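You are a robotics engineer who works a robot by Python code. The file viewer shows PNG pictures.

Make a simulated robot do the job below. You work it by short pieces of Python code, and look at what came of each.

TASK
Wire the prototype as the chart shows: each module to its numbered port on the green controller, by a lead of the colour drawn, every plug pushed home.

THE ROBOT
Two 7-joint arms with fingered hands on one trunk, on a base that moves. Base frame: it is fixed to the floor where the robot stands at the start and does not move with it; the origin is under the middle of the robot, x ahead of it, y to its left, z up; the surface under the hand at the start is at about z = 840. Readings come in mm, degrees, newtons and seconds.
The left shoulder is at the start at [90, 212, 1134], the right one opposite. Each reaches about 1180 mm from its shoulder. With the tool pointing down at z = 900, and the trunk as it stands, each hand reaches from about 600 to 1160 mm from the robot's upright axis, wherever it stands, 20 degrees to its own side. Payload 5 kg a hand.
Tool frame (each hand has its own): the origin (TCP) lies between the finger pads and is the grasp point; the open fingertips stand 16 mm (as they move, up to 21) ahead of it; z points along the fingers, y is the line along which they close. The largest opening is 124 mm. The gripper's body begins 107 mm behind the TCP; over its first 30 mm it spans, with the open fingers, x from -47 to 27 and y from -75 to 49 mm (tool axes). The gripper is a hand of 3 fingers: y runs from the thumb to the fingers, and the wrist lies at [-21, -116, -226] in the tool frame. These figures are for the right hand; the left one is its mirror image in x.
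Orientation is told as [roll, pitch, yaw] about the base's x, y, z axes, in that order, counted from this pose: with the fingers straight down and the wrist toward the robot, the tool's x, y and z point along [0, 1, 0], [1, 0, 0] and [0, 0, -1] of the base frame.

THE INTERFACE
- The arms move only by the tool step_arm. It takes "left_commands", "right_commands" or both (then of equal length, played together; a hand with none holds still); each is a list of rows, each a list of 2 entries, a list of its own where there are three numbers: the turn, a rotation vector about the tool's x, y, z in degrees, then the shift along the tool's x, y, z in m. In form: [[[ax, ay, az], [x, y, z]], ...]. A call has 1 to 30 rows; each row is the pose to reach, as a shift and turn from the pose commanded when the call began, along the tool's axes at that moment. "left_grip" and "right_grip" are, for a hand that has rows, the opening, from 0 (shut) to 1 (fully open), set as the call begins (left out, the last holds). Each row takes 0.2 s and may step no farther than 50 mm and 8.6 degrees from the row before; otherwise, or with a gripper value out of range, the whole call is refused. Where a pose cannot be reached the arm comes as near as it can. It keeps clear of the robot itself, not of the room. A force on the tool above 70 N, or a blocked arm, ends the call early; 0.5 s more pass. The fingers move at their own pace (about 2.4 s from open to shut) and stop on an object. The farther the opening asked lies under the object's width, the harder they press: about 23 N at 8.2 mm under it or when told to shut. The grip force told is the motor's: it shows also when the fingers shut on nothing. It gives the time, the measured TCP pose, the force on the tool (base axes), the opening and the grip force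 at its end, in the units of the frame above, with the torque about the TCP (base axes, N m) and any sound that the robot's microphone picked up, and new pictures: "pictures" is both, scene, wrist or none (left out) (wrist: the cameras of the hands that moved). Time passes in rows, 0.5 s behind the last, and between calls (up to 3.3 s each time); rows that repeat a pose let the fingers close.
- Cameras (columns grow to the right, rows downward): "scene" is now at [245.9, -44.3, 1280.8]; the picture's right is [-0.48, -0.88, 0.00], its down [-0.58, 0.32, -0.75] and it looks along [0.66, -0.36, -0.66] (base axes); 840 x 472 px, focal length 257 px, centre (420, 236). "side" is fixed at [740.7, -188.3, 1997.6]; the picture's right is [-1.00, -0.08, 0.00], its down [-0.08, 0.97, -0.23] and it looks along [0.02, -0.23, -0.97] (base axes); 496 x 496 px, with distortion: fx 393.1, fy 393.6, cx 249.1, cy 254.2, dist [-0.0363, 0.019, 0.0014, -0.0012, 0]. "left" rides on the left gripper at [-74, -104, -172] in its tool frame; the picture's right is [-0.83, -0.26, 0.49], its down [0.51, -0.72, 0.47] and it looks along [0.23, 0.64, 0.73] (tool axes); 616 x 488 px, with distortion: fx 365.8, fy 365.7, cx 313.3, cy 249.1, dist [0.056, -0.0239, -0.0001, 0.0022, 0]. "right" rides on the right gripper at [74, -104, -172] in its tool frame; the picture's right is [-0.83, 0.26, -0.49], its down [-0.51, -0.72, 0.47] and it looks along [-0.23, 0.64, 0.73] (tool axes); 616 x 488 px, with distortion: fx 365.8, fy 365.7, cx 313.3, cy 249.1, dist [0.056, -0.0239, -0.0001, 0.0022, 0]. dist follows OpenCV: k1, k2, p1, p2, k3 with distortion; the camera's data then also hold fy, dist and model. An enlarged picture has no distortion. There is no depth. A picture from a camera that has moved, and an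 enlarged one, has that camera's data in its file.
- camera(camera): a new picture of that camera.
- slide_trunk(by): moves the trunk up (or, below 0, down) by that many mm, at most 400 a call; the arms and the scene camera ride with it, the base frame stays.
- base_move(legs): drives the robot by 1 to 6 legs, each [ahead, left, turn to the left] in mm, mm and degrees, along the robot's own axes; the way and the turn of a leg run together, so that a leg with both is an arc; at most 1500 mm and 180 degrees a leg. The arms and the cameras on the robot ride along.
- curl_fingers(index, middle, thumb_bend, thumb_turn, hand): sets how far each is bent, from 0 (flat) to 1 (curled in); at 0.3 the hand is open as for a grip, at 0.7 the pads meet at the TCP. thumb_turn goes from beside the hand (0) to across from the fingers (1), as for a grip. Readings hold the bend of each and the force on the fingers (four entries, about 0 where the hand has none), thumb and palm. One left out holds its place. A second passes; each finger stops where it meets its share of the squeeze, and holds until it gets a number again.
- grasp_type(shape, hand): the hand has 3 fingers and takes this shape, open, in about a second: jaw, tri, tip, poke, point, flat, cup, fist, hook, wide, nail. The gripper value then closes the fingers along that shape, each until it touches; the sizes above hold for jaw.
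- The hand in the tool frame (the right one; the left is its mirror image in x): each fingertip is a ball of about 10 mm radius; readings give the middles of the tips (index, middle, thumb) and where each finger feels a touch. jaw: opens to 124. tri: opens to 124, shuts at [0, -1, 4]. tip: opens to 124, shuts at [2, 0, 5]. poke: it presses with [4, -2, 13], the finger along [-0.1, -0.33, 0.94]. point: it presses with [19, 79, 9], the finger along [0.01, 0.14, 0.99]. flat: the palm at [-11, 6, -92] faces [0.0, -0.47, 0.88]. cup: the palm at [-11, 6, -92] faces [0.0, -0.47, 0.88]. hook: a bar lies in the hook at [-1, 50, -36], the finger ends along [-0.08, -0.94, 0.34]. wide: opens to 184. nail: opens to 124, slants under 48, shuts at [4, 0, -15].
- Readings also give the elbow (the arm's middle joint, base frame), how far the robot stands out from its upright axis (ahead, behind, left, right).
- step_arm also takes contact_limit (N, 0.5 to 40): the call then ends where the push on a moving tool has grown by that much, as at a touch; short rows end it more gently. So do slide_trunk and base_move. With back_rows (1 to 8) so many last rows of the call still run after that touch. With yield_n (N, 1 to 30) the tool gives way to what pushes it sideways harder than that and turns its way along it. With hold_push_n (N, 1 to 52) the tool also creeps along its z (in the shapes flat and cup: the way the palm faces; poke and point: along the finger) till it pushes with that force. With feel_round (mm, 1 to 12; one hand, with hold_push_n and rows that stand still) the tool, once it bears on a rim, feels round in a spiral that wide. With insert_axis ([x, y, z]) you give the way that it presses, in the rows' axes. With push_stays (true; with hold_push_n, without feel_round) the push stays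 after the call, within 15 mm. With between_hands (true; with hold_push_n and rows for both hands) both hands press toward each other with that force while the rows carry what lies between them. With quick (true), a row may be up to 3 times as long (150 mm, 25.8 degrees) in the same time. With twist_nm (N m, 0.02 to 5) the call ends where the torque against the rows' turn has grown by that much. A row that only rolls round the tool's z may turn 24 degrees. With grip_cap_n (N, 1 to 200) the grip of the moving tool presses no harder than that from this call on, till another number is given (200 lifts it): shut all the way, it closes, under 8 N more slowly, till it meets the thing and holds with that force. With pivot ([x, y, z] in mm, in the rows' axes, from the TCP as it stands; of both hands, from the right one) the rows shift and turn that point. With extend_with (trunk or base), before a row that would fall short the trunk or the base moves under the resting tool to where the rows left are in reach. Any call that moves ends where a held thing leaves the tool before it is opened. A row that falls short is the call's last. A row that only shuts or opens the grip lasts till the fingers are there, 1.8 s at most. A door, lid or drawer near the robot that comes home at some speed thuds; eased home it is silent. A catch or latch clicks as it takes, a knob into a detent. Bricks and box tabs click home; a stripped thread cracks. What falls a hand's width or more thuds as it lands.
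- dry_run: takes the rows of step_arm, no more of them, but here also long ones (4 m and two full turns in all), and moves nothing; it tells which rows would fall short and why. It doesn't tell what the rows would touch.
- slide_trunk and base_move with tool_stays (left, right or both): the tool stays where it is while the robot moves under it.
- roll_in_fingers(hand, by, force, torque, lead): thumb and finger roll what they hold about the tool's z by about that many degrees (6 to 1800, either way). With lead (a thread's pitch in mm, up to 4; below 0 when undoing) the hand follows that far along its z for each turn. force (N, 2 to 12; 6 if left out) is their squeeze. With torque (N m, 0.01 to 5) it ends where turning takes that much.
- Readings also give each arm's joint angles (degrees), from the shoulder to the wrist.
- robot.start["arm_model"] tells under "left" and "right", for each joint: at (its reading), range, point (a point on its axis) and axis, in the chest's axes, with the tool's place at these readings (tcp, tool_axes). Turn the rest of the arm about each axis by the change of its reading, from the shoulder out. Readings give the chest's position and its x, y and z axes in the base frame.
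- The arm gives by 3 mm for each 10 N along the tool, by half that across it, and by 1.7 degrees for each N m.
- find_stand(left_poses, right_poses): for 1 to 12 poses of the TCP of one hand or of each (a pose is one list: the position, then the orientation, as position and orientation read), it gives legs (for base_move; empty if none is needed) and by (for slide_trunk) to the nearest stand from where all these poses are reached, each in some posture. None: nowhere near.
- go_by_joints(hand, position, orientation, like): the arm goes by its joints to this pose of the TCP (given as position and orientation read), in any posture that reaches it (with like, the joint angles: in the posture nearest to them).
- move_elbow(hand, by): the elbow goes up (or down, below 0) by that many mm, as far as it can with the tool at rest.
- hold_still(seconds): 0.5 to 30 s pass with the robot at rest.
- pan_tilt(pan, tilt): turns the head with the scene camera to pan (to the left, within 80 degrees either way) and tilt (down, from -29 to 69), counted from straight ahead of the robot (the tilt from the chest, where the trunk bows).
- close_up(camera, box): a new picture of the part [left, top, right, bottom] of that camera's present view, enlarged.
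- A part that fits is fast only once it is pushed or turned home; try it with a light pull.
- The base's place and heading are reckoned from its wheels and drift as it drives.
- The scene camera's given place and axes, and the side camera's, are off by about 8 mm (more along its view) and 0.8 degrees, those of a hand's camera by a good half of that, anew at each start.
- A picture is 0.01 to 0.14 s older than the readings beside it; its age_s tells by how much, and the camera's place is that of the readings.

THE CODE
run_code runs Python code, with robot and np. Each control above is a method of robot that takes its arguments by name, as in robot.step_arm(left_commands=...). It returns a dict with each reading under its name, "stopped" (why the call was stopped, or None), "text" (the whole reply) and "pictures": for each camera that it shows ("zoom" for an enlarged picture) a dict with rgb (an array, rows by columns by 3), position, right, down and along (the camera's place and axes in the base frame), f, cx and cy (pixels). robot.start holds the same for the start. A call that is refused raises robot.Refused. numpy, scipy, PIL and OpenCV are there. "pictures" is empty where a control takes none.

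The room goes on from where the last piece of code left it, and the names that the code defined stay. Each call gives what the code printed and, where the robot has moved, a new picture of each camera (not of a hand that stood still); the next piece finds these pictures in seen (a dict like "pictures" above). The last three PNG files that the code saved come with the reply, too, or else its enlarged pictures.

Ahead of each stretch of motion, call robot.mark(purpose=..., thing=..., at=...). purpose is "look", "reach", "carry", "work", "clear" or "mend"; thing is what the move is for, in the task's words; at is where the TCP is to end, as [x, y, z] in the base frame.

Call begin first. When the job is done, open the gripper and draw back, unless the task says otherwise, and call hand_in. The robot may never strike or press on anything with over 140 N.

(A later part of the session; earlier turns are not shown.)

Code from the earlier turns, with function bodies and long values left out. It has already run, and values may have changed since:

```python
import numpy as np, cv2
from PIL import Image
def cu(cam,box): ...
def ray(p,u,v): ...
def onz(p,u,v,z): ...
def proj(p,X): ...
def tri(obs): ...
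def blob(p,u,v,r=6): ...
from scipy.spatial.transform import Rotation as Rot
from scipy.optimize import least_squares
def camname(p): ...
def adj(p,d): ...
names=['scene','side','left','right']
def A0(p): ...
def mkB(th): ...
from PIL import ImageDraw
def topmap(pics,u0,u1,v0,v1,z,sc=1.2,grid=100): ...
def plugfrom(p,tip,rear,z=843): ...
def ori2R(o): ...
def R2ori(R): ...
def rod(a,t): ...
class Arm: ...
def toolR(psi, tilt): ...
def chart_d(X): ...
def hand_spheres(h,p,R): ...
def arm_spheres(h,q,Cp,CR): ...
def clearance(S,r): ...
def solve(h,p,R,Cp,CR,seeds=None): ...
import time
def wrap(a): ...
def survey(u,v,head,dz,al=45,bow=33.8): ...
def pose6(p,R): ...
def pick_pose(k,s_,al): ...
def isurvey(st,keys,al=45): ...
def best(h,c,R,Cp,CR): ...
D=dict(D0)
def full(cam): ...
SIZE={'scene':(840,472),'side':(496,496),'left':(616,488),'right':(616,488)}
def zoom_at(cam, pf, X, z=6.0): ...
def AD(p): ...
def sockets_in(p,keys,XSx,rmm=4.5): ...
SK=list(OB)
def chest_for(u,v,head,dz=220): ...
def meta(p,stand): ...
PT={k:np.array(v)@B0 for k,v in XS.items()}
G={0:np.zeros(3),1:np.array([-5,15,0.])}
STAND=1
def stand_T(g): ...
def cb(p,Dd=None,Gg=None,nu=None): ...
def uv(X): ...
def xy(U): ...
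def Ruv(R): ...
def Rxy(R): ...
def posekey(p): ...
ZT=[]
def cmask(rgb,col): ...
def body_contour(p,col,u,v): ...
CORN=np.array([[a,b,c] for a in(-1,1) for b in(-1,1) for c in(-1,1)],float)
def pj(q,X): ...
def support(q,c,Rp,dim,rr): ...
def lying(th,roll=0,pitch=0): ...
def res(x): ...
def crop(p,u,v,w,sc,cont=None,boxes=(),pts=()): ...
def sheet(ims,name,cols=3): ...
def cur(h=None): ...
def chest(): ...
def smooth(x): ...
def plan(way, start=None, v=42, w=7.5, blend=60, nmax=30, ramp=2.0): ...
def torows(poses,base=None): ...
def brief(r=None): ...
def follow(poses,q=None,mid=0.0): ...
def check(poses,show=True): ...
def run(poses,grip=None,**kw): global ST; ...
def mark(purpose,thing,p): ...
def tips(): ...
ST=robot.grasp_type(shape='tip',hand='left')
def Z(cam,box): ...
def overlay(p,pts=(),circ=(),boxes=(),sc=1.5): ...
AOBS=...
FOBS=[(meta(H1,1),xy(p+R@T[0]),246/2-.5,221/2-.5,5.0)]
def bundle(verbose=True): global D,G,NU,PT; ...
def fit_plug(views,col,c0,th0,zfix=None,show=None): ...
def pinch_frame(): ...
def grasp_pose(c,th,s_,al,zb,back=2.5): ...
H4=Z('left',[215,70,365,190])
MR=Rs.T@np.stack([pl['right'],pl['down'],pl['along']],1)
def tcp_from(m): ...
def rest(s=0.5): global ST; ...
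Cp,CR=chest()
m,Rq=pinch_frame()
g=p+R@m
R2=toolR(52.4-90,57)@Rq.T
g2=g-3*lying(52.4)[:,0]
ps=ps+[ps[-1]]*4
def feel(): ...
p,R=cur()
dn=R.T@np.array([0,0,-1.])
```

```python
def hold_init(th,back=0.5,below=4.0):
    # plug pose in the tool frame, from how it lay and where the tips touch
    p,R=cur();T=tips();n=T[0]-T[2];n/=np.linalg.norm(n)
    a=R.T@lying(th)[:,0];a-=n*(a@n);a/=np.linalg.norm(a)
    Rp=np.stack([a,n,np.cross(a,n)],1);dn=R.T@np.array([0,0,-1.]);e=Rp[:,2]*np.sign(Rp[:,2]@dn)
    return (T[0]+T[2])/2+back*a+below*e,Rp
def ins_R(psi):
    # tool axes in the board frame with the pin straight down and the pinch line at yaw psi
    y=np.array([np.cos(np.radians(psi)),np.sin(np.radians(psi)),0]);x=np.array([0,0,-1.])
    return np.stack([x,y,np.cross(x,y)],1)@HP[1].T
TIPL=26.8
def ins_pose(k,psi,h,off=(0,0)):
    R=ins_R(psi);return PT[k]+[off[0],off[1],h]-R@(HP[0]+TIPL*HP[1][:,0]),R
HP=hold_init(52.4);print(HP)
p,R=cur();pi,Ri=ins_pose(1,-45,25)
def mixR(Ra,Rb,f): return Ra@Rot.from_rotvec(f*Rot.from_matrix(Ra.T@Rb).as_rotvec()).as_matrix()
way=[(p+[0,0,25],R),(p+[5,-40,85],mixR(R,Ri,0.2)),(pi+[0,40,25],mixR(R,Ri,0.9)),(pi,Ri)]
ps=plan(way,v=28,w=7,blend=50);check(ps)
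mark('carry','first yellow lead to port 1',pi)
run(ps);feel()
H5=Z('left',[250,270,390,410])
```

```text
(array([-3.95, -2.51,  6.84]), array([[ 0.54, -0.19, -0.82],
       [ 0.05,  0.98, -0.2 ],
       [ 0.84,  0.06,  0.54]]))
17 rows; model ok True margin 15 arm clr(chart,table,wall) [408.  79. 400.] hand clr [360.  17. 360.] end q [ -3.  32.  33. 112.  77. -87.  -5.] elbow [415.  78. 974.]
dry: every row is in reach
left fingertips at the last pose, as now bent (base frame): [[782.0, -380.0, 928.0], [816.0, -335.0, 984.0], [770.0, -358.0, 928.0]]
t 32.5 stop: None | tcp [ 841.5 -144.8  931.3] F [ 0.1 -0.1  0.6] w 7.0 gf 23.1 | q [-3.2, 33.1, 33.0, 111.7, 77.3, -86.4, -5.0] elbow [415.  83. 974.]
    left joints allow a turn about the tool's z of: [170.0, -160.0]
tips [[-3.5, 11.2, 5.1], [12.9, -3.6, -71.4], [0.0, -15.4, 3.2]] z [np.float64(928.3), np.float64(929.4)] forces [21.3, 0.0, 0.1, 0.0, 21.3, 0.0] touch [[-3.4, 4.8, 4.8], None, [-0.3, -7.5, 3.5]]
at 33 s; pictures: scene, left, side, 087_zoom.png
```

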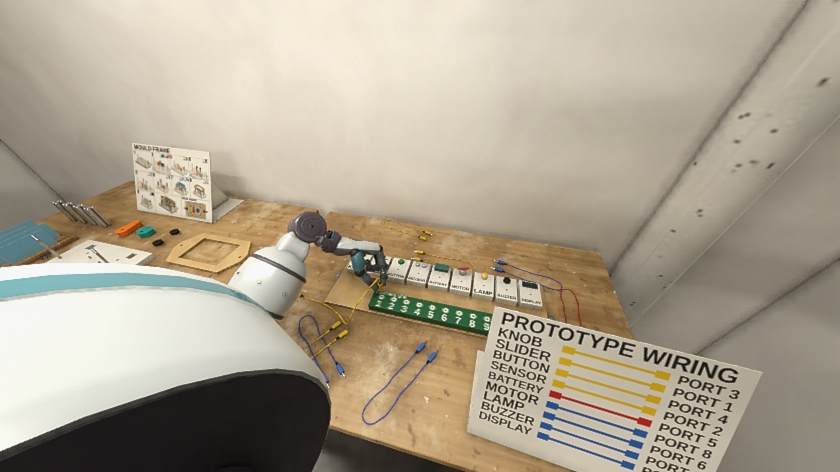

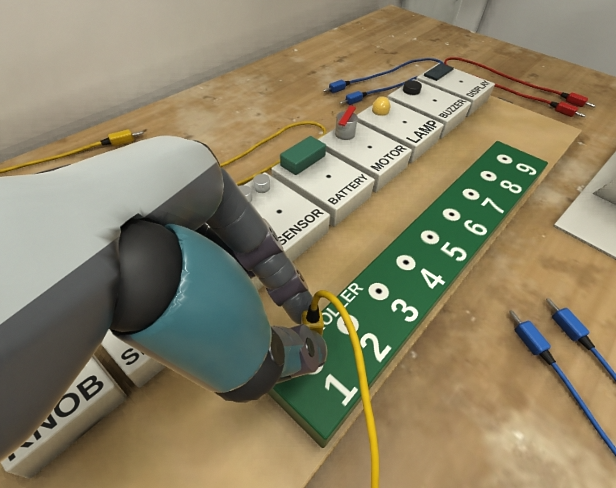

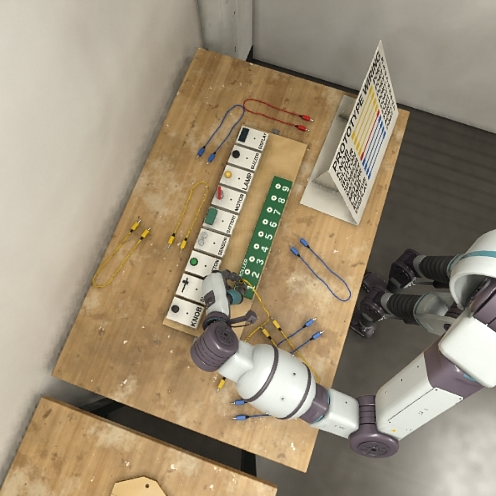

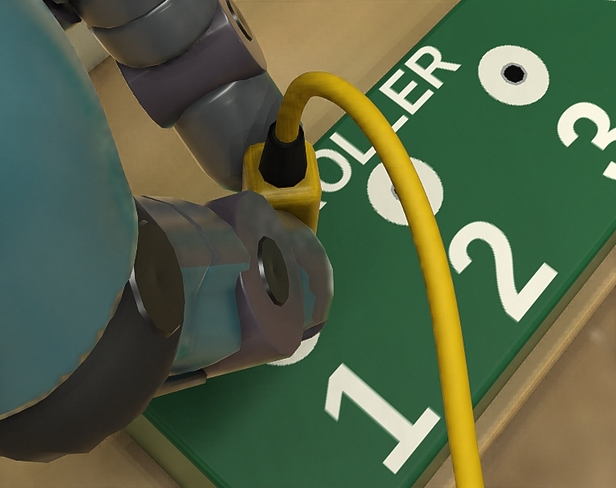

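```python
def fullp(cam):
    p=full(cam);p['cam']=cam;p['stand']=STAND;return p
def zoomU(cam,U,z=6.0,pf=None):
    pf=pf or fullp(cam);u,v=proj(cb(pf),U)[0];W,H=SIZE[cam];w,h=W/z,H/z
    l=float(np.clip(u-w/2,0,W-w));t=float(np.clip(v-h/2,0,H-h));return Z(cam,[l,t,l+w,t+h])
def find_sockets(p,keys=None,nu=None,search=3.5):
    out={};a=cb(p,nu=nu);H,W=p['rgb'].shape[:2];g=p['rgb'].astype(np.float32).mean(2)
    for k in keys or SK:
        (P,zz)=pj(a,PT[k]);u,v=P[0]
        if zz[0]<50 or not(15<u<W-15 and 15<v<H-15): continue
        # rectify the socket's neighbourhood to a plan view, 6 px a mm
        s=6;n=12*s;gu,gv=np.meshgrid((np.arange(-n,n+1))/s,(np.arange(-n,n+1))/s,indexing='ij')
        X=PT[k]+np.stack([gu,gv,0*gu],-1);M=pj(a,X.reshape(-1,3))[0].reshape(2*n+1,2*n+1,2).astype(np.float32)
        im=cv2.remap(g,M[...,0],M[...,1],cv2.INTER_LINEAR,borderValue=0)
        dog=cv2.GaussianBlur(im,(0,0),1.0*s)-cv2.GaussianBlur(im,(0,0),2.5*s)
        dog[np.hypot(gu,gv)>search]=0;i,j=np.unravel_index(dog.argmin(),dog.shape);cu_,cv_=gu[i,j],gv[i,j]
        for it in range(3):
            r=np.hypot(gu-cu_,gv-cv_);ring=im[(r>3.6)&(r<5.2)];core=im[r<1.0].mean()
            w=np.clip((np.median(ring)*0.75+core*0.25)-im,0,(np.median(ring)-core)*0.4)*(r<3.6)
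            if w.sum()<=0:break
            cu_,cv_=(w*gu).sum()/w.sum(),(w*gv).sum()/w.sum()
        if w.sum()<=0 or core>0.72*np.median(ring) or np.percentile(ring,3)<0.80*np.median(ring) or np.median(ring)<110: continue
        out[k]=(*pj(a,PT[k]+[cu_,cv_,0])[0][0],cu_,cv_)
    return out
pfl=fullp('left')
LZ=[Z('left',b) for b in([330,180,470,330],[420,130,540,250],[255,130,395,240],[370,80,480,160])]
for p in LZ: print({k:np.round(v[2:],1).tolist() for k,v in find_sockets(p,search=5).items()})
p,R=cur();c=p+R@HP[0]
A1=zoomU('scene',c-[0,0,20]);A2=zoomU('side',c-[0,0,20])
sheet([overlay(a,[PT[1],PT[2]],[],[(c,R@HP[1])],sc=s_) for a,s_ in((A1,2),)],'a.png',1)
sheet([overlay(a,[PT[1],PT[2]],[],[(c,R@HP[1])],sc=s_) for a,s_ in((A2,1.6),(H5,1.5))],'b.png',2)
```

```text
{3: [0.2, -1.8], 4: [0.2, -2.0], 5: [0.1, -2.2], 6: [0.0, -2.5], 7: [-0.0, -2.8]}
{5: [0.0, -2.2], 6: [-0.0, -2.5], 7: [-0.1, -2.8], 8: [-0.1, -3.0], 9: [-0.1, -3.3]}
{'sensor': [0.2, -1.7], 'battery': [0.2, -1.9], 'motor': [0.2, -2.2]}
{'lamp': [0.1, -2.5], 'buzzer': [0.1, -2.9], 'display': [0.1, -3.4]}
at 34 s; pictures: a.png, b.png
```

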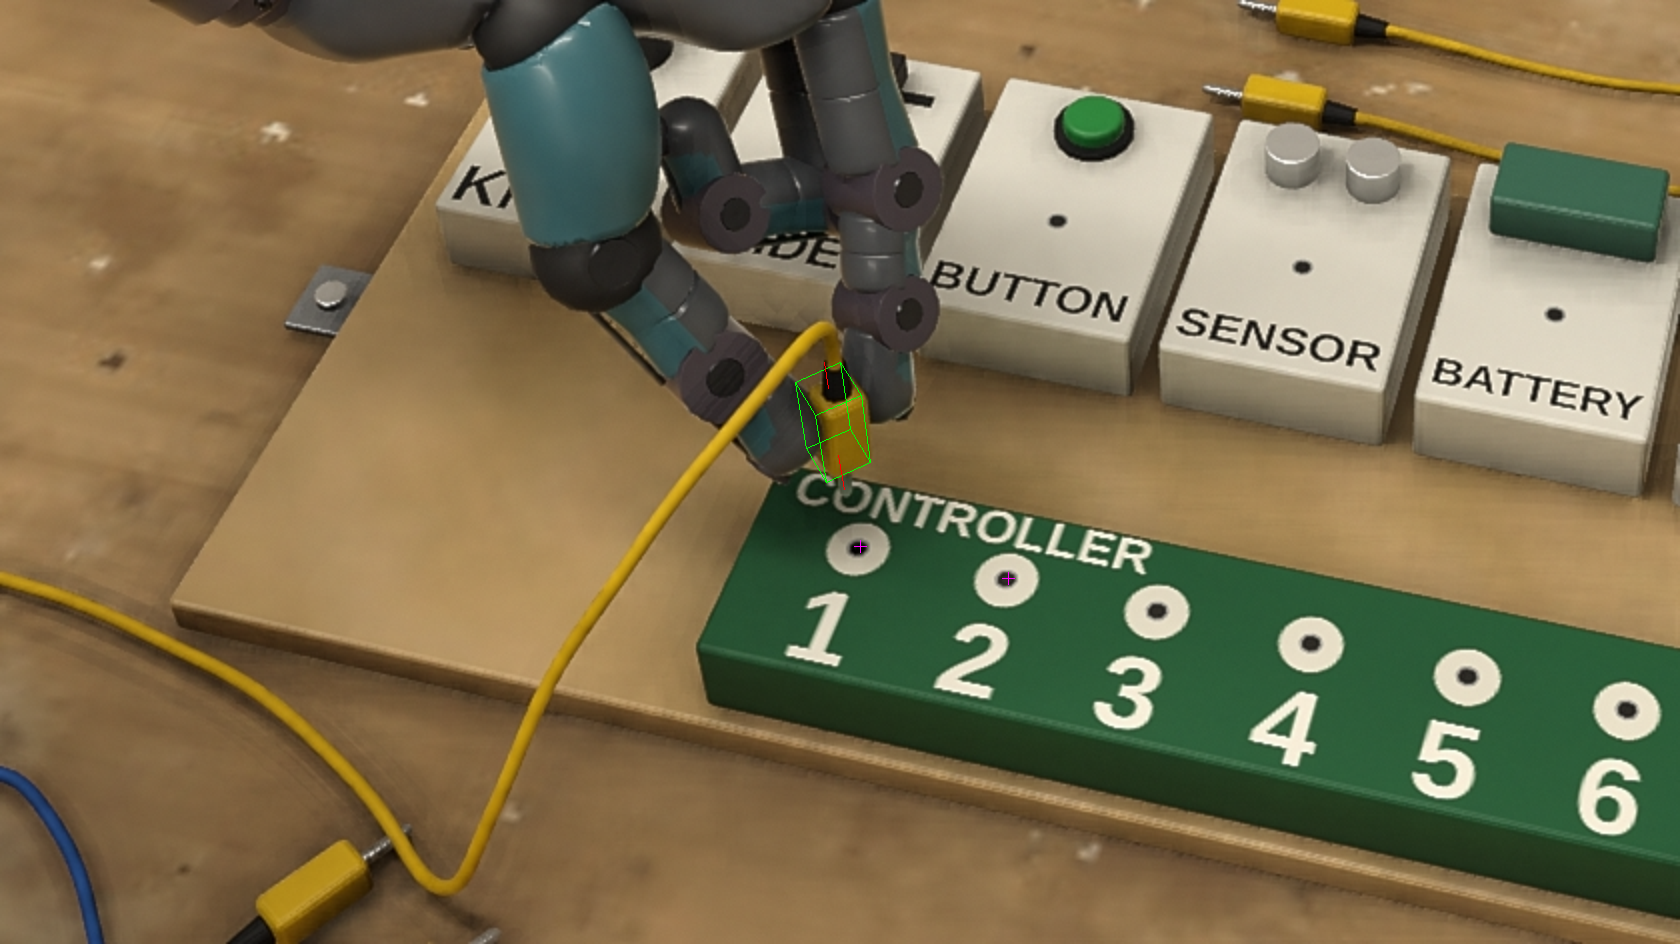

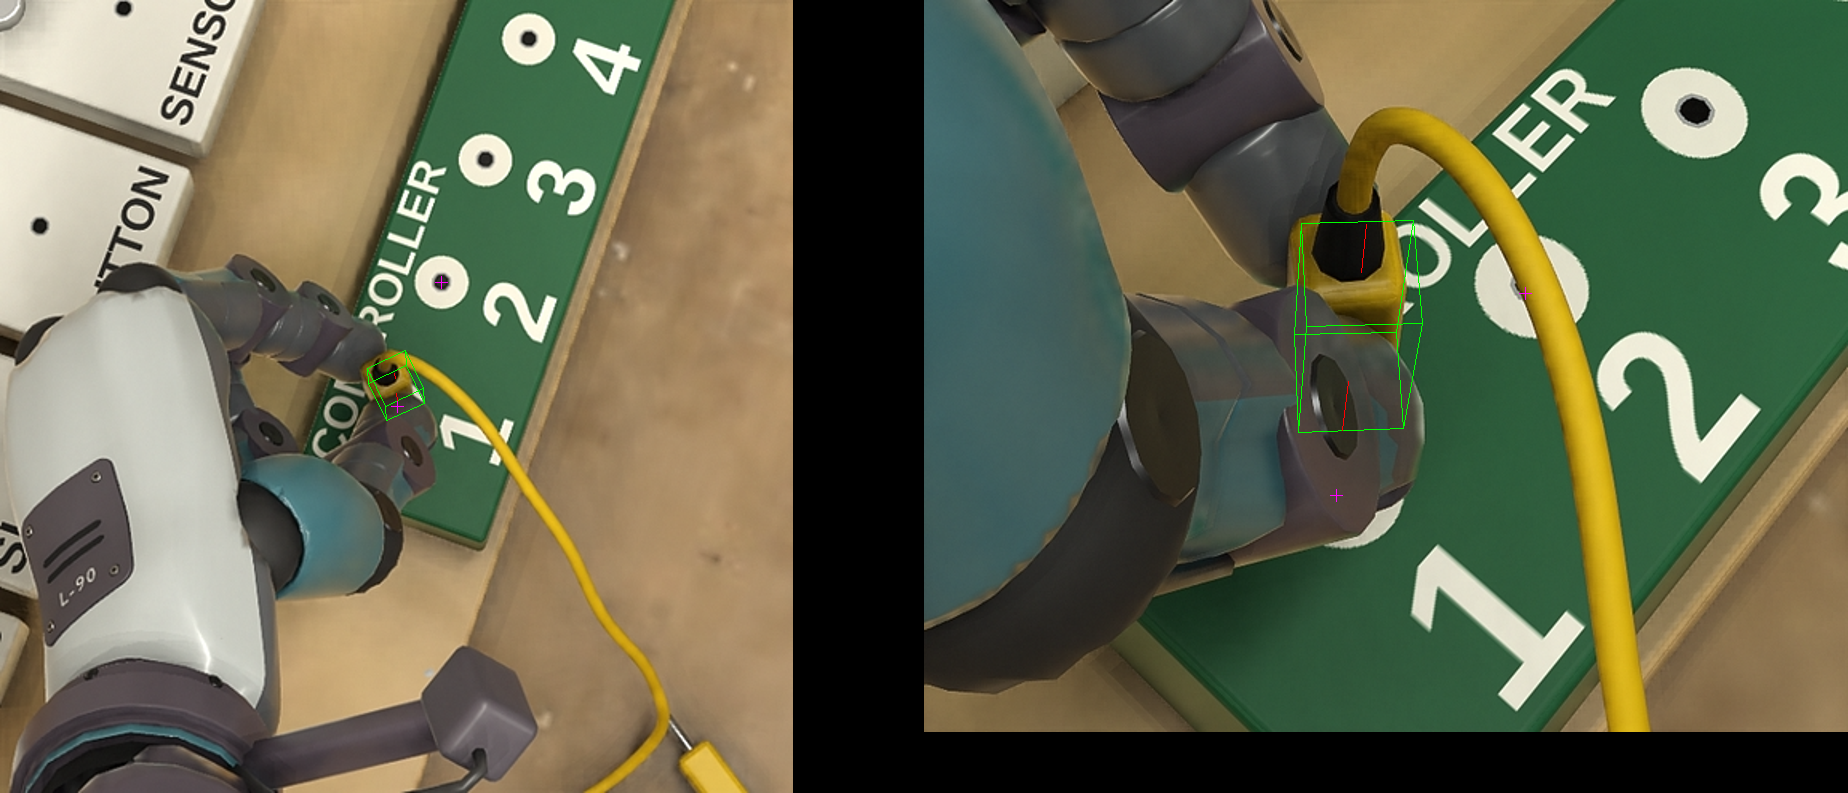

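```python
MT=np.array([-74.1,-103.8,-172.2])
m0=FOBS[0][0];Rc=np.stack([m0['right'],m0['down'],m0['along']],1)
FOBS=[(m0,m0['position']+Rc@MR.T@(np.array([-2.4,19.7,4.3])-MT),246/2-.5,221/2-.5,6.0)]
seenk=set()
for p in LZ:
    for k,v in find_sockets(p,search=5).items():
        if k not in seenk: AOBS.append((k,meta(p,1),v[0],v[1],0.8));seenk.add(k)
AOBS+=[('knob',meta(H4,1),(899-739)/1.2-.5,64/1.2-.5,2.0)]
import inspect
NUS=(0.9,0.12)
def bundle(verbose=True):
    global D,G,PT,NU
    keys=sorted({o[0] for o in AOBS},key=str);stands=[s for s in G if s>0]
    pk=sorted({posekey(o[1]) for o in AOBS if o[1]['cam']!='side'})
    groups={}
    for o in AOBS: groups.setdefault((posekey(o[1]),o[1]['f'],o[1]['cx'],o[1]['cy']),[]).append(o)
    n0=24;n1=n0+3*len(stands);n2=n1+3*len(keys)
    def unpack(x):
        Dd={n:x[6*i:6*i+6] for i,n in enumerate(names)};Gg={0:np.zeros(3)};Gg.update({s:x[n0+3*i:n0+3*i+3] for i,s in enumerate(stands)})
        return Dd,Gg,dict(zip(keys,x[n1:n2].reshape(-1,3))),dict(zip(pk,x[n2:].reshape(-1,6)))
    def res(x):
        Dd,Gg,X,NUu=unpack(x);r=[]
        for gk,l in groups.items():
            q=cb(l[0][1],Dd,Gg,NUu.get(gk[0]))
            e=(pj(q,np.array([X[o[0]] for o in l]))[0]-np.array([o[2:4] for o in l]))/np.array([o[4] for o in l])[:,None]
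            r.append(e.ravel())
        for m,Xo,u,v,sg in FOBS: r.append((pj(adj(m,Dd[m['cam']]),Xo)[0][0]-[u,v])/sg)
        for n in names:
            s=(5,0.5) if n in('scene','side') else (2.7,0.27)
            r+=[Dd[n][:3]/s[0],Dd[n][3:]/s[1]]
        for v in NUu.values(): r+=[v[:3]/NUS[0],v[3:]/NUS[1]]
        for grp in([k for k in SK if isinstance(k,str)],[k for k in SK if not isinstance(k,str)]):
            zs=np.array([X[k][2] for k in grp]);r.append((zs-zs.mean())/0.1)
        r.append([(np.linalg.norm(X[1]-X[9])-320)/0.2,(np.linalg.norm(X['knob']-X['display'])-576)/0.3])
        for k,z,sg in ZT: r.append([(X[k][2]-z)/sg])
        return np.concatenate(r)
    x0=np.concatenate([D[n] for n in names]+[G[s] for s in stands]+[PT[k] for k in keys]+[NU.get(k,np.zeros(6)) for k in pk])
    s=least_squares(res,x0,loss='soft_l1',f_scale=2.0,max_nfev=12)
    D,G,X,NU=unpack(s.x);PT.update(X)
    if verbose:
        print('rms',np.sqrt(np.mean(s.fun**2)).round(2));print(D,G)
        print({k:PT[k].round(1).tolist() for k in keys if k in(1,9,'knob','display') or k not in SK})
        for k,v in NU.items(): print(k[0],k[1],v)
ZT=[('Ya1',846,1.0),('Ya2',846,1.0)]
bundle()
```

```text
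rms 0.41
{'scene': array([-3.04, -0.81, -5.03, -0.25,  0.18, -0.06]), 'side': array([ 1.27, -3.88,  3.56, -0.29,  0.15,  0.08]), 'left': array([ 5.03, -0.05, -0.85,  0.13, -0.18, -0.38]), 'right': array([-3.3 , -2.58,  0.74, -0.01, -0.17, -0.17])} {0: array([0., 0., 0.]), 1: array([-1.55, 10.56,  1.02])}
{1: [836.2, -151.0, 876.9], 9: [836.2, -471.6, 876.9], 'Bc1': [604.7, -136.7, 843.5], 'Bc2': [571.9, -108.1, 845.2], 'Bd1': [747.9, -316.2, 845.2], 'Bd2': [729.2, -351.5, 844.9], 'Ya1': [853.7, 155.1, 844.9], 'Ya2': [825.1, 182.0, 845.0], 'display': [956.3, -599.7, 876.9], 'knob': [956.6, -22.6, 877.0], 'screw': [906.3, 41.5, 844.1]}
left 0 [ 0.21 -0.06 -0.11 -0.02  0.05 -0.11]
left 1 [-0.14 -0.22 -0.03  0.05 -0.06 -0.05]
left 1 [ 0.38 -0.13  0.01  0.05  0.15  0.07]
left 1 [-0.11  0.6  -0.04 -0.06 -0.16  0.01]
left 1 [-0.19 -0.01  0.11  0.04 -0.03  0.02]
right 0 [ 0.09  0.    0.16 -0.02  0.05 -0.02]
right 0 [-0.28 -0.06  0.08  0.02 -0.08 -0.01]
scene 0 [ 0.   -0.02 -0.    0.   -0.01 -0.03]
scene 0 [-0.1   0.01  0.08 -0.02 -0.03  0.  ]
scene 1 [ 0.15 -0.01  0.14  0.01  0.05  0.02]
at 34 s; pictures: none, as the robot has not moved
```

```python
from scipy.optimize import minimize
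def pnp(pics,verbose=False):
    cam=pics[0]['cam'];nu=np.zeros(6);sg=np.r_[[0.9]*3,[0.15]*3] if cam=='left' else np.r_[[0.4]*3,[0.06]*3]
    ob=[]
    for it in range(2):
        ob=[(p,k,v) for p in pics for k,v in find_sockets(p,[k for k in SK if k not in DONE],nu=nu,search=4.5 if it==0 else 2).items()]
        if not ob: break
        def res(x):
            r=[x/sg]
            for p,k,v in ob: r.append((pj(cb(p,nu=x),PT[k])[0][0]-v[:2])/0.8)
            return np.concatenate(r)
        s=least_squares(res,nu,loss='soft_l1');nu=s.x
    if verbose: print(cam,'n',len({k for p,k,v in ob}),'nu',nu,'rms',np.sqrt(np.mean(s.fun[6:]**2)).round(2) if ob else None)
    return nu
DONE=set()
def bodyscore(rgb,col):
    a=rgb.astype(np.float32)+2;r,g,b=a[...,0],a[...,1],a[...,2]
    if col=='Y': s=np.minimum((0.36-b/r)*8,(g/r-0.55)*8);s=np.minimum(s,(r-45)/15)
    if col=='B': s=np.minimum((b/r-1.35)*3,(b-g-6)/8)
    if col=='R': s=np.minimum((0.47-g/r)*8,(r-45)/15)
    return np.clip(s*0.5+0.5,0,1)
TH16=np.linspace(0,2*np.pi,16,endpoint=False)
SPH=np.array([[np.cos(a)*np.cos(b),np.cos(a)*np.sin(b),np.sin(a)] for a in np.radians([0,30,60,90]) for b in np.radians([0,30,60,90])])
BODYV=np.concatenate([c*([11,4,4]+2*SPH) for c in CORN])
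RELV=np.array([[x,r*np.cos(t),r*np.sin(t)] for x,r in((-13,4.2),(-23,2.9)) for t in TH16])
CORDV=np.array([[x,r*np.cos(t),r*np.sin(t)] for x,r in((-23,1.7),(-27,1.7)) for t in TH16])
PINV=np.array([[x,r*np.cos(t),r*np.sin(t)] for x,r in((13,1.5),(25.6,1.5),(26.9,0.7)) for t in TH16])
def hull(q,V,c,Rp): return cv2.convexHull(pj(q,c+V@Rp.T)[0].astype(np.float32))[:,0,:]
def soft(h,X,Y,w):
    a=h;b=np.roll(h,-1,0);e=b-a;L=np.hypot(e[:,0],e[:,1]);ok=L>1e-3;a=a[ok];n=np.stack([e[ok,1],-e[ok,0]],1)/L[ok,None]
    if ((h.mean(0)-a)*n).sum(1).mean()>0:n=-n
    d=(n[:,0,None]*X+n[:,1,None]*Y-(a*n).sum(1)[:,None]).max(0)
    return np.clip(0.5-d/w,0,1)
def prep(p,nu,c,Rp,col):
    q=cb(p,nu=nu);P,z=pj(q,c+np.r_[BODYV,CORDV]@Rp.T);sc=q['f']/z.mean();H,W=p['rgb'].shape[:2]
    l,t=np.maximum(P.min(0)-6*sc,0).astype(int);r_,b=np.minimum(P.max(0)+6*sc,[W-1,H-1]).astype(int)
    st=max(1,int(sc/2.5));rgb=cv2.GaussianBlur(p['rgb'],(0,0),0.5*st)[t:b:st,l:r_:st]
    Y,X=np.mgrid[t:b:st,l:r_:st];bs=bodyscore(rgb,col);mx=rgb.max(2).astype(np.float32);mn=rgb.min(2).astype(np.float32)
    bk=np.clip((40-mx)/14+0.5,0,1)*(1-bs)*np.clip((16-(mx-mn))/8,0,1)
    grey=np.clip((0.42-(mx-mn)/(mx+1))*8,0,1)*np.clip((135-mx)/25,0,1)
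    teal=((rgb[...,2]>rgb[...,0]*1.25)&(rgb[...,1]>rgb[...,2]*0.85)&(rgb[...,1]<rgb[...,2]*1.2))
    fg=np.maximum(grey,teal)*(1-bs)*(1-bk);bg=np.clip(1-bs-bk-fg,0,1)
    return dict(q=q,X=X.ravel().astype(np.float32),Y=Y.ravel().astype(np.float32),bs=bs.ravel(),bk=bk.ravel(),fg=fg.ravel(),bg=bg.ravel(),w=max(1.3*st,0.45*sc),area=(st/sc)**2,p=p,nu=nu,sc=sc)
def vscore(v,c,Rp,soften=1):
    q=v['q'];w=v['w']*soften
    mb=soft(hull(q,BODYV,c,Rp),v['X'],v['Y'],w);mr=soft(hull(q,RELV,c,Rp),v['X'],v['Y'],w)
    if (q['position']-c)@Rp[:,0]<-13:
        mc=soft(hull(q,CORDV,c,Rp),v['X'],v['Y'],w);mr=mr*(1-mc);mb=mb*(1-mr)*(1-mc)
    else: mr=mr*(1-mb)
    return v['area']*((mb*(v['bs']-v['bg']-0.5*v['bk']-0.12*v['fg'])).sum()+(mr*(v['bk']-v['bg']-v['bs']-0.15*v['fg'])).sum())
def fit_held(views,col,c0,Rp0,sg=(2.0,0.8,2.0,3.0,6.0,3.0)):
    V=[prep(p,nu,c0,Rp0,col) for p,nu in views];sg=np.array(sg)
    def pose(x): return c0+Rp0@x[:3],Rp0@Rot.from_rotvec(np.radians(x[3:]*3)).as_matrix()
    def f(x,so):
        c,Rp=pose(x);return -sum(vscore(v,c,Rp,so)*(2.0 if v['p']['cam']=='left' else 1) for v in V)+0.7*np.sum((x*[1,1,1,3,3,3]/sg)**2)
    x=np.zeros(6)
    for so in(4,1.5,1):
        x=minimize(f,x,args=(so,),method='L-BFGS-B',options=dict(eps=0.03,maxiter=25)).x
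    c,Rp=pose(x);return c,Rp,x*[1,1,1,3,3,3],V
def show_held(views,c,Rp,name,k=None,size=430):
    ims=[]
    for p,nu in views:
        q=cb(p,nu=nu);P,z=pj(q,c+2*Rp[:,0]);w=int(30*q['f']/z[0]) if p['cam']!='left' else int(22*q['f']/z[0]);u,v=P[0];sc=size/2/w
        im=Image.fromarray(p['rgb']).crop((int(u)-w,int(v)-w,int(u)+w,int(v)+w)).resize((size,size),Image.BICUBIC);d=ImageDraw.Draw(im)
        f=lambda P:[((x-int(u)+w+0.5)*sc,(y-int(v)+w+0.5)*sc) for x,y in P]
        for Vv,cl in((BODYV,(0,255,0)),(RELV,(0,255,255)),(PINV,(255,0,0))):
            h=hull(q,Vv,c,Rp);d.line(f(np.r_[h,h[:1]]),fill=cl)
        if k is not None:
            x,y=f(pj(q,PT[k])[0])[0];d.line([(x-6,y),(x+6,y)],fill=(255,0,255));d.line([(x,y-6),(x,y+6)],fill=(255,0,255))
        ims.append(im)
    sheet(ims,name,3)
t=time.time()
nl=pnp(LZ+[H5],True);ns=pnp([A1],True);nd=pnp([A2],True)
def tool_from(p,nu):
    # the tool's pose (board frame) as this hand picture gives it
    q=cb(p,nu=nu);Rc=np.stack([q['right'],q['down'],q['along']],1)@Rot.from_rotvec(np.radians(D['left'][3:])).as_matrix().T
    R=Rot.from_matrix(Rc@MR.T).as_matrix();return q['position']-R@(MT+MR@D['left'][:3]),R
pt,Rt=tool_from(H5,nl);print(pt,cur()[0],np.degrees(Rot.from_matrix(Rt@cur()[1].T).as_rotvec()))
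HP=hold_init(0) if False else HP
T=tips();n=T[0]-T[2];n/=np.linalg.norm(n);a=HP[1][:,0]-n*(n@HP[1][:,0]);a/=np.linalg.norm(a);Rp0=np.stack([a,n,np.cross(a,n)],1)
c0=HP[0]+n*(((T[0]+T[2])/2-HP[0])@n)
views=[(H5,nl),(A1,ns),(A2,nd)]
c,Rp,x,V=fit_held(views,'Y',pt+Rt@c0,Rt@Rp0);print(x,time.time()-t)
print('tip',c+TIPL*Rp[:,0]-PT[1],'axis',Rp[:,0].round(3).tolist(),'rel pinch',Rp.T@(c-pt-Rt@((T[0]+T[2])/2)))
show_held(views,c,Rp,'a.png',1)
```

```text
left n 13 nu [-0.02  0.73  0.03 -0.04 -0.17  0.02] rms 0.14
scene n 9 nu [ 0.1  -0.03  0.03  0.01  0.05  0.  ] rms 0.1
side n 4 nu [ 0.   -0.01 -0.01  0.   -0.   -0.  ] rms 0.08
[ 843.04 -143.35  930.98] [ 841.32 -144.71  931.3 ] [ 0.17 -0.28  0.16]
[ 2.46  2.89  1.02  5.05 -1.57  0.79] 3.2971537113189697
tip [ 1.1   0.81 21.24] axis [-0.034, 0.002, -0.999] rel pinch [3.65 3.21 3.99]
at 34 s; pictures: a.png
```

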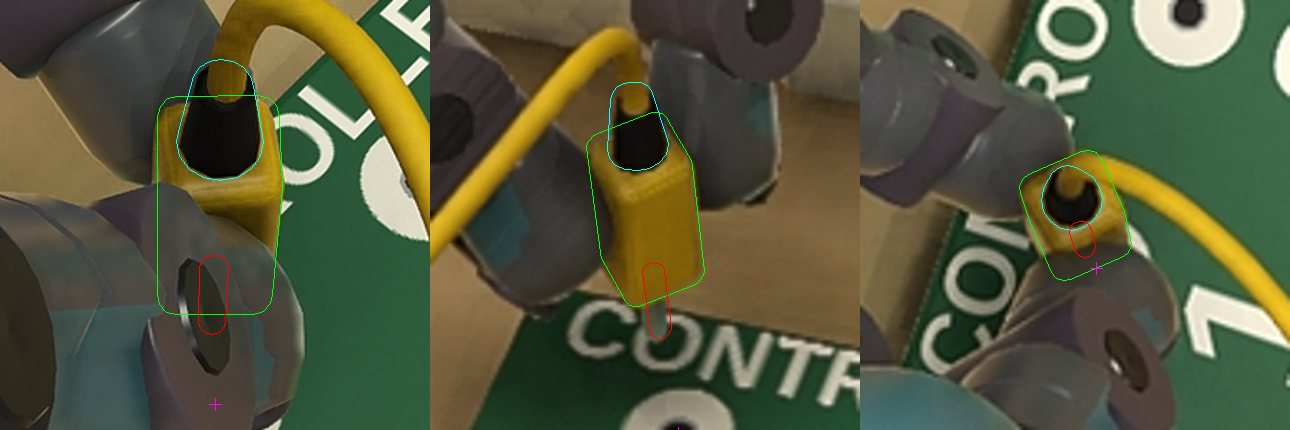

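```python
def sock_zooms(pf,n=3):
    # enlarged hand pictures that cover the free sockets in view
    q=cb(pf);ks=[k for k in SK if k not in DONE];X=np.array([PT[k] for k in ks]);z=(X-q['position'])@q['along']
    out=[]
    if len(ks)==0: return out
    P=proj(q,X);ok=(z>80)&(P[:,0]>8)&(P[:,0]<608)&(P[:,1]>8)&(P[:,1]<480)&(np.linalg.norm(X-q['position'],axis=1)<z*1.6)
    m=(HANDMASK[np.clip(P[:,1].astype(int),0,487),np.clip(P[:,0].astype(int),0,615)]==0);P=P[ok&m]
    w,h=616/3.2,488/3.2
    while len(P) and len(out)<n:
        best=None
        for a in P:
            for sx in(0.12,0.5,0.88):
                for sy in(0.15,0.5,0.85):
                    l=np.clip(a[0]-sx*w,0,616-w);t=np.clip(a[1]-sy*h,0,488-h)
                    ins=(P[:,0]>l+7)&(P[:,0]<l+w-7)&(P[:,1]>t+7)&(P[:,1]<t+h-7)
                    if best is None or ins.sum()>best[0]:best=(ins.sum(),l,t,ins)
        if best[0]==0:break
        out.append(Z('left',[float(best[1]),float(best[2]),float(best[1]+w),float(best[2]+h)]));P=P[~best[3]]
    return out
HANDMASK=np.zeros((488,616),np.uint8);cv2.fillPoly(HANDMASK,[np.array([(0,175),(170,133),(215,145),(300,275),(310,320),(328,360),(245,405),(110,335),(0,460)])],1)
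def look_held(col,k,sg=None,cams=('scene','side'),verbose=True):
    global HP,LAST
    pf=fullp('left');hz=Z('left',[255,275,385,378]);nl=pnp(sock_zooms(pf)+[hz],verbose)
    pt,Rt=tool_from(hz,nl);c0=pt+Rt@HP[0];views=[(hz,nl)]
    for cam in cams:
        a=zoomU(cam,c0-[0,0,8]);views.append((a,pnp([a])))
    c,Rp,x,V=fit_held(views,col,c0,Rt@HP[1],**({'sg':sg} if sg else {}))
    HP=(Rt.T@(c-pt),Rt.T@Rp);LAST=dict(c=c,Rp=Rp,pt=pt,Rt=Rt,views=views)
    tip=c+TIPL*Rp[:,0]-PT[k];T=tips()
    print('fit change',x.round(1),'| tip-socket',tip.round(2),'| tilt u,v deg',np.degrees(Rp[:2,0]).round(1),'| rel pinch',(HP[1].T@(HP[0]-(T[0]+T[2])/2)).round(1),'| vis-read',(pt-cur()[0]).round(1))
    show_held(views,c,Rp,'a.png',k,size=400);return tip
def aligned(k,h):
    # tool pose (in terms of the present reading) that puts the pin upright, its tip h over socket k
    c,Rp=LAST['c'],LAST['Rp'];ax=np.cross(Rp[:,0],[0,0,-1.]);dR=Rot.from_rotvec(ax/np.linalg.norm(ax)*np.arcsin(np.linalg.norm(ax))).as_matrix()
    p,R=cur();tip=c+TIPL*Rp[:,0]
    return p+(PT[k]+[0,0,h]+dR@(LAST['pt']-tip)-LAST['pt']),dR@R
HP=(Rt.T@(c-pt),Rt.T@Rp);LAST=dict(c=c,Rp=Rp,pt=pt,Rt=Rt)
pa,Ra=aligned(1,3)
mark('carry','first yellow lead to port 1',pa)
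run(plan([(pa+[0,0,6],Ra),(pa,Ra)],v=8,blend=8))
look_held('Y',1)
```

```text
t 35.0 stop: None | tcp [ 838.5 -148.2  914.1] F [0.3 0.1 0.5] w 6.7 gf 22.8 | q [-4.2, 31.5, 32.8, 111.6, 76.3, -84.4, -7.7] elbow [402.  78. 969.]
    left joints allow a turn about the tool's z of: [170.0, -160.0]
left n 13 nu [-0.22  0.12  0.08 -0.08 -0.16 -0.1 ] rms 0.12
fit change [-0.5  0.3  0.3  1.2 -0.3  0.9] | tip-socket [-0.54 -2.61  3.9 ] | tilt u,v deg [ 0.1 -0.9] | rel pinch [3.9 3.1 3.8] | vis-read [ 1.8  2.4 -0.8]
at 35 s; pictures: scene, left, side, a.png
```

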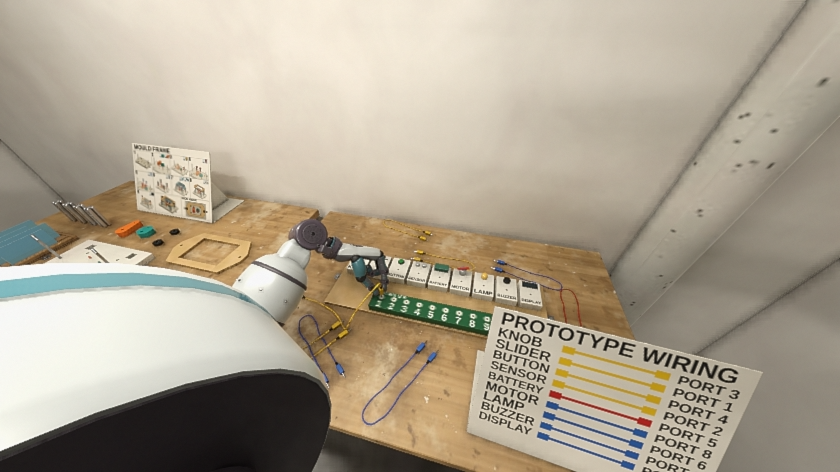

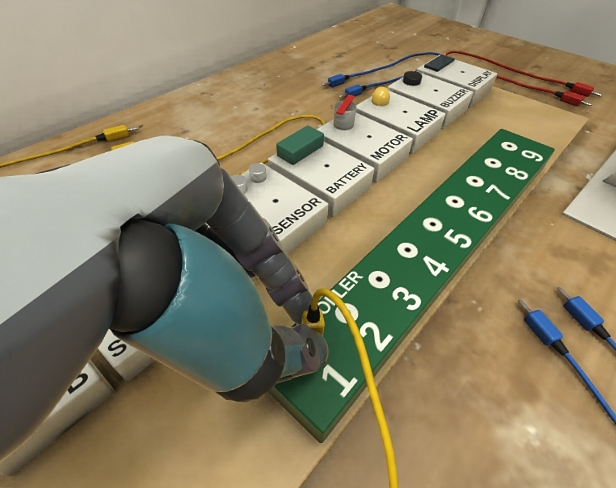

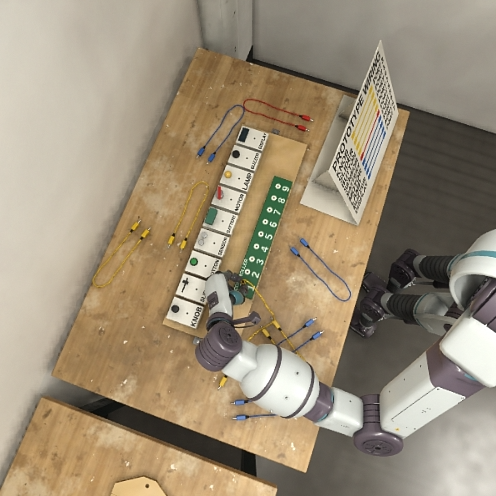

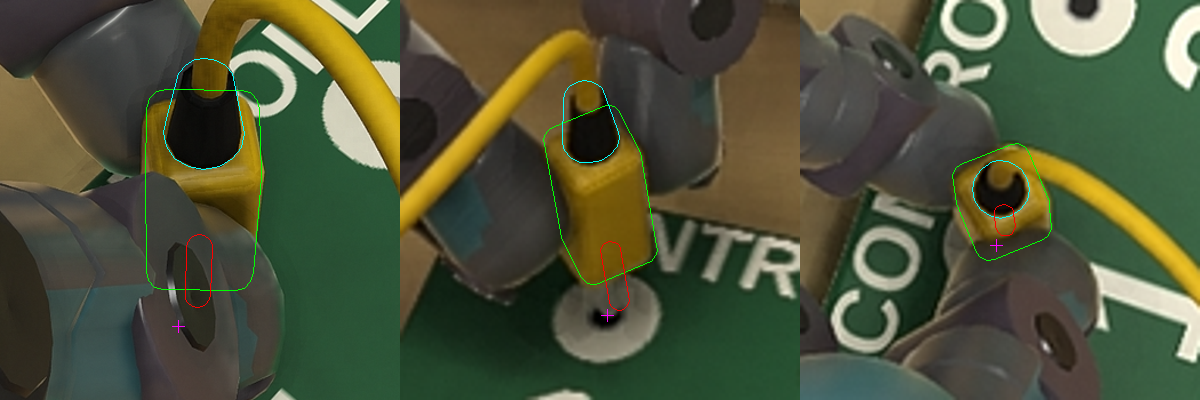

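```python
print(pa,cur()[0])
def pinview(k,name='b.png',w=14,size=560,vi=1):
    p,nu=LAST['views'][vi];q=cb(p,nu=nu);c,Rp=LAST['c'],LAST['Rp'];P,z=pj(q,c+20*Rp[:,0]);u,v=P[0];w=int(w*q['f']/z[0]);sc=size/2/w
    im=Image.fromarray(p['rgb']).crop((int(u)-w,int(v)-w,int(u)+w,int(v)+w)).resize((size,size),Image.LANCZOS)
    im=Image.fromarray(np.clip((np.array(im)/255.)**0.8*290,0,255).astype(np.uint8));im2=im.copy();d=ImageDraw.Draw(im2)
    f=lambda P:[((x-int(u)+w+0.5)*sc,(y-int(v)+w+0.5)*sc) for x,y in P]
    for Vv,cl in((BODYV,(0,255,0)),(PINV,(255,0,0))):
        h=hull(q,Vv,c,Rp);d.line(f(np.r_[h,h[:1]]),fill=cl)
    d.line(f(pj(q,[PT[k],PT[k]+[0,0,18]])[0]),fill=(255,0,255))
    sheet([im,im2],name,2);print('px per mm',sc*q['f']/z[0])
pinview(1)
```

```text
[ 839.1  -145.46  913.22] [ 838.48 -148.23  914.1 ]
px per mm 20.298540760952022
at 35 s; pictures: b.png
```

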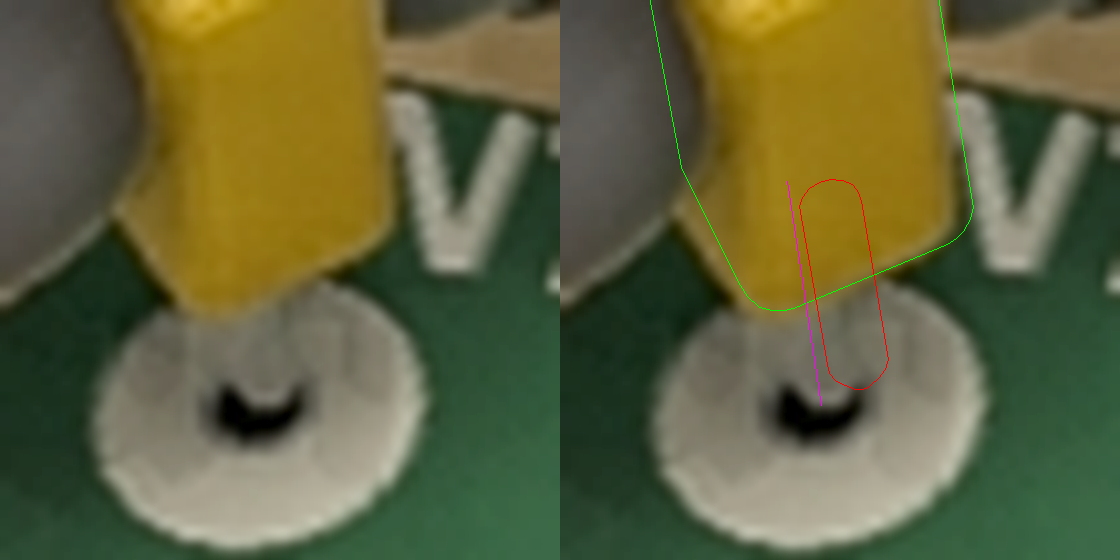

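```python
def prep(p,nu,c,Rp,col):
    q=cb(p,nu=nu);P,z=pj(q,c+np.r_[BODYV,CORDV]@Rp.T);sc=q['f']/z.mean();H,W=p['rgb'].shape[:2]
    l,t=np.maximum(P.min(0)-6*sc,0).astype(int);r_,b=np.minimum(P.max(0)+6*sc,[W-1,H-1]).astype(int)
    st=max(1,int(sc/3));rgb=(cv2.GaussianBlur(p['rgb'],(0,0),0.4*st) if st>1 else p['rgb'])[t:b:st,l:r_:st]
    Y,X=np.mgrid[t:b:st,l:r_:st];a=rgb.astype(np.float32)+2;r,g,bl=a[...,0],a[...,1],a[...,2]
    if col=='Y': s=np.minimum((0.44-bl/r)*6,(g/r-0.55)*8);s=np.minimum(np.minimum(s,(r-42)/15),(1.0-g/r)*8)
    if col=='B': s=np.minimum((bl/r-1.30)*3,(bl/g-1.22)*6)
    if col=='R': s=np.minimum((0.52-g/r)*6,(r-40)/15)
    bs=np.clip(s*0.5+0.5,0,1);mx=rgb.max(2).astype(np.float32);mn=rgb.min(2).astype(np.float32)
    bk=np.clip((36-mx)/12+0.5,0,1)*(1-bs)*np.clip((18-(mx-mn))/8,0,1)
    grey=np.clip((0.45-(mx-mn)/(mx+1))*8,0,1)*np.clip((150-mx)/25,0,1)
    teal=((bl>r*1.15)&(g>bl*0.82)&(g<bl*1.25))
    fg=np.maximum(grey,teal)*(1-bs)*(1-bk)
    # only a finger on the camera's side of the plug can hide it
    vd=q['position']-c;vd/=np.linalg.norm(vd);n=Rp[:,1];Pi,Pt=pj(q,[c+16*n,c-16*n])[0]
    near_i=np.hypot(X-Pi[0],Y-Pi[1])<np.hypot(X-Pt[0],Y-Pt[1])
    if p['cam']=='left': fg=fg*((Y-p['cy'])/p['f']>(319-249.1)/365.8)
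    else:
        if vd@n<-0.35: fg=fg*(~near_i)
        if vd@n>0.35: fg=fg*near_i
    bg=np.clip(1-bs-bk-fg,0,1)
    return dict(q=q,X=X.ravel().astype(np.float32),Y=Y.ravel().astype(np.float32),bs=bs.ravel(),bk=bk.ravel(),fg=fg.ravel(),bg=bg.ravel(),w=max(1.3*st,0.45*sc),area=(st/sc)**2,p=p,nu=nu,sc=sc,shape=X.shape)
def vscore(v,c,Rp,soften=1):
    q=v['q'];w=v['w']*soften
    mb=soft(hull(q,BODYV,c,Rp),v['X'],v['Y'],w);mr=soft(hull(q,RELV,c,Rp),v['X'],v['Y'],w)
    if (q['position']-c)@Rp[:,0]<-13:
        mc=soft(hull(q,CORDV,c,Rp),v['X'],v['Y'],w);mr=mr*(1-mc);mb=mb*(1-mr)*(1-mc)
    else: mr=mr*(1-mb)
    return v['area']*((mb*(v['bs']-v['bg']-v['bk']-0.05*v['fg'])).sum()+0.7*(mr*(v['bk']-v['bg']-v['bs']-0.15*v['fg'])).sum())
def fit_held(views,col,c0,Rp0,sg=(2.5,2.0,2.5,5.0,8.0,5.0)):
    V=[prep(p,nu,c0,Rp0,col) for p,nu in views];sg=np.array(sg)
    def pose(x): return c0+Rp0@x[:3],Rp0@Rot.from_rotvec(np.radians(x[3:]*4)).as_matrix()
    def f(x,so):
        c,Rp=pose(x);return -sum(vscore(v,c,Rp,so)*{'left':1.5,'scene':1.2}.get(v['p']['cam'],0.8) for v in V)+0.7*np.sum((x*[1,1,1,4,4,4]/sg)**2)
    x=np.zeros(6)
    for so in(4,1.5,1):
        g=lambda x:np.array([(f(x+e,so)-f(x-e,so))/0.1 for e in np.eye(6)*0.05])
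        x=minimize(lambda x:f(x,so),x,jac=g,method='BFGS',options=dict(maxiter=14,gtol=0.2)).x
    c,Rp=pose(x);return c,Rp,x*[1,1,1,4,4,4],V
t=time.time();c,Rp,x,V=fit_held(LAST['views'],'Y',LAST['c'],LAST['Rp']);print(x,time.time()-t,c+TIPL*Rp[:,0]-PT[1],np.degrees(Rp[:2,0]))
LAST['c'],LAST['Rp']=c,Rp
show_held(LAST['views'],c,Rp,'a.png',1,size=400);pinview(1,size=400)
sheet([Image.fromarray((np.stack([v['bs']+v['bk']*0,v['fg']*0.5+v['bk'],v['bk']],-1).reshape(*v['shape'],3)*255).astype(np.uint8)).resize((v['shape'][1]*4,v['shape'][0]*4),0) for v in V],'c.png')
```

```text
[ 0.38 -0.15 -0.14 -3.38  0.57 -1.13] 1.310765266418457 [-0.7  -1.85  3.51] [-0.28  0.28]
px per mm 14.49390300332818
at 35 s; pictures: a.png, b.png, c.png
```

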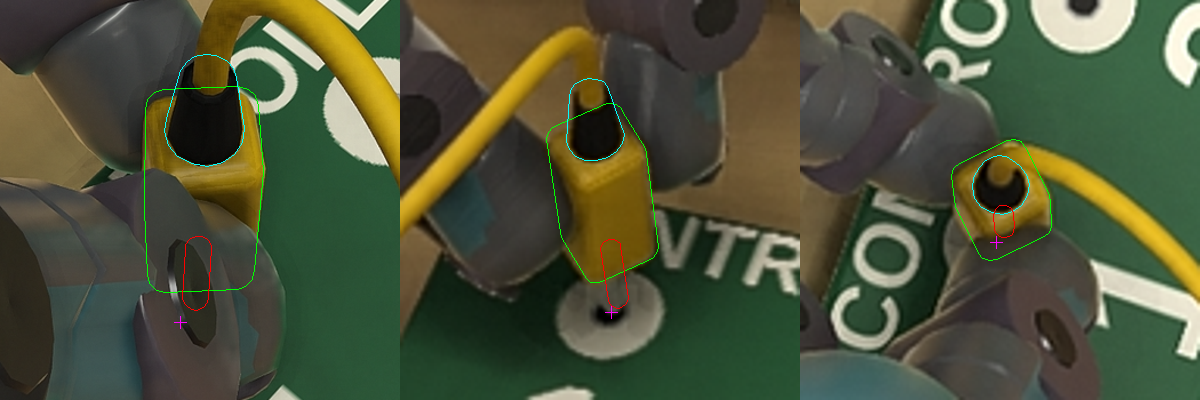

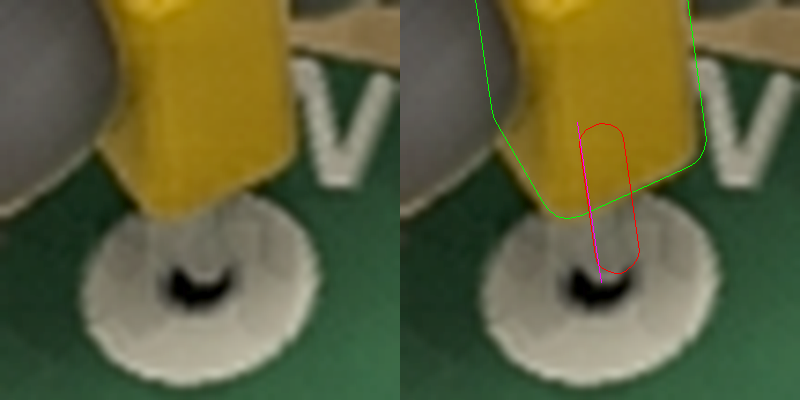

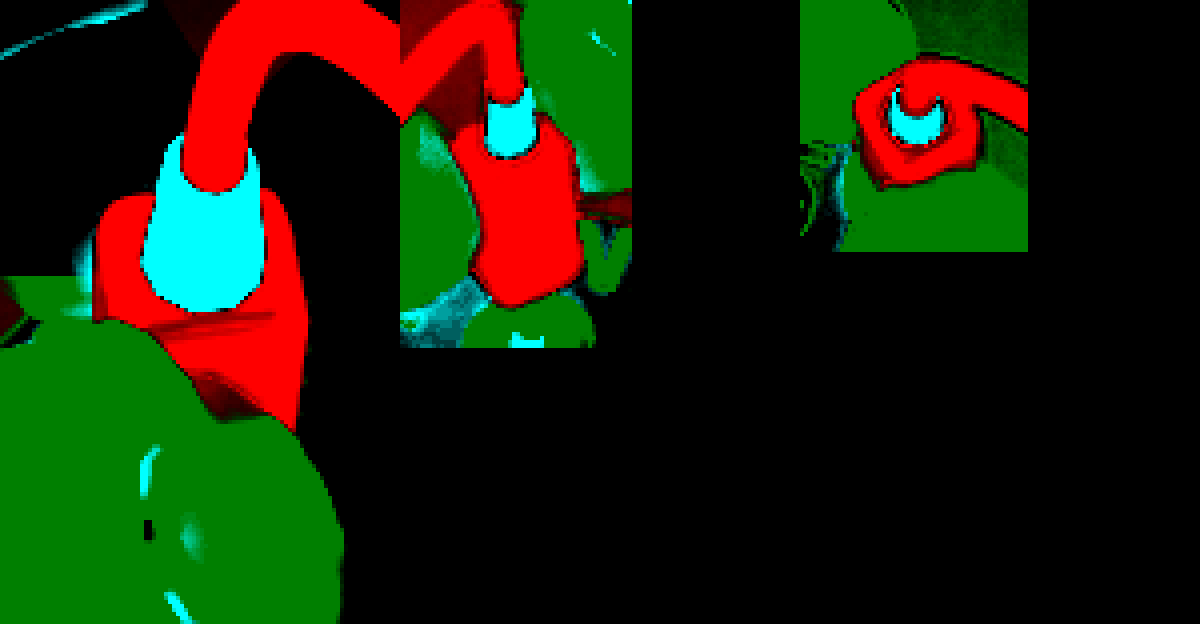

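```python
for ax in range(3):
    print(ax,[[round(float(vscore(v,c+Rp[:,ax]*d,Rp)),1) for d in(-1.5,-1,-.5,0,.5,1)] for v in V])
print(hull(V[0]['q'],BODYV,c,Rp).shape,V[0]['w'],V[0]['sc'])
```

```text
0 [[65.5, 71.5, 76.2, 78.2, 77.9, 76.8], [208.6, 215.4, 219.9, 221.0, 218.6, 214.7], [64.4, 64.9, 65.3, 65.7, 66.2, 66.4]]
1 [[64.0, 71.6, 76.2, 78.2, 74.0, 64.8], [176.1, 197.7, 214.7, 221.0, 219.9, 212.1], [44.8, 56.6, 65.3, 65.7, 62.2, 55.7]]
2 [[17.7, 41.5, 66.0, 78.2, 67.9, 42.5], [197.9, 209.6, 218.0, 221.0, 218.0, 213.1], [35.7, 49.0, 60.3, 65.7, 65.0, 56.4]]
(20, 2) 3.6754458377065657 8.167657417125701
at 35 s; pictures: none, as the robot has not moved
```

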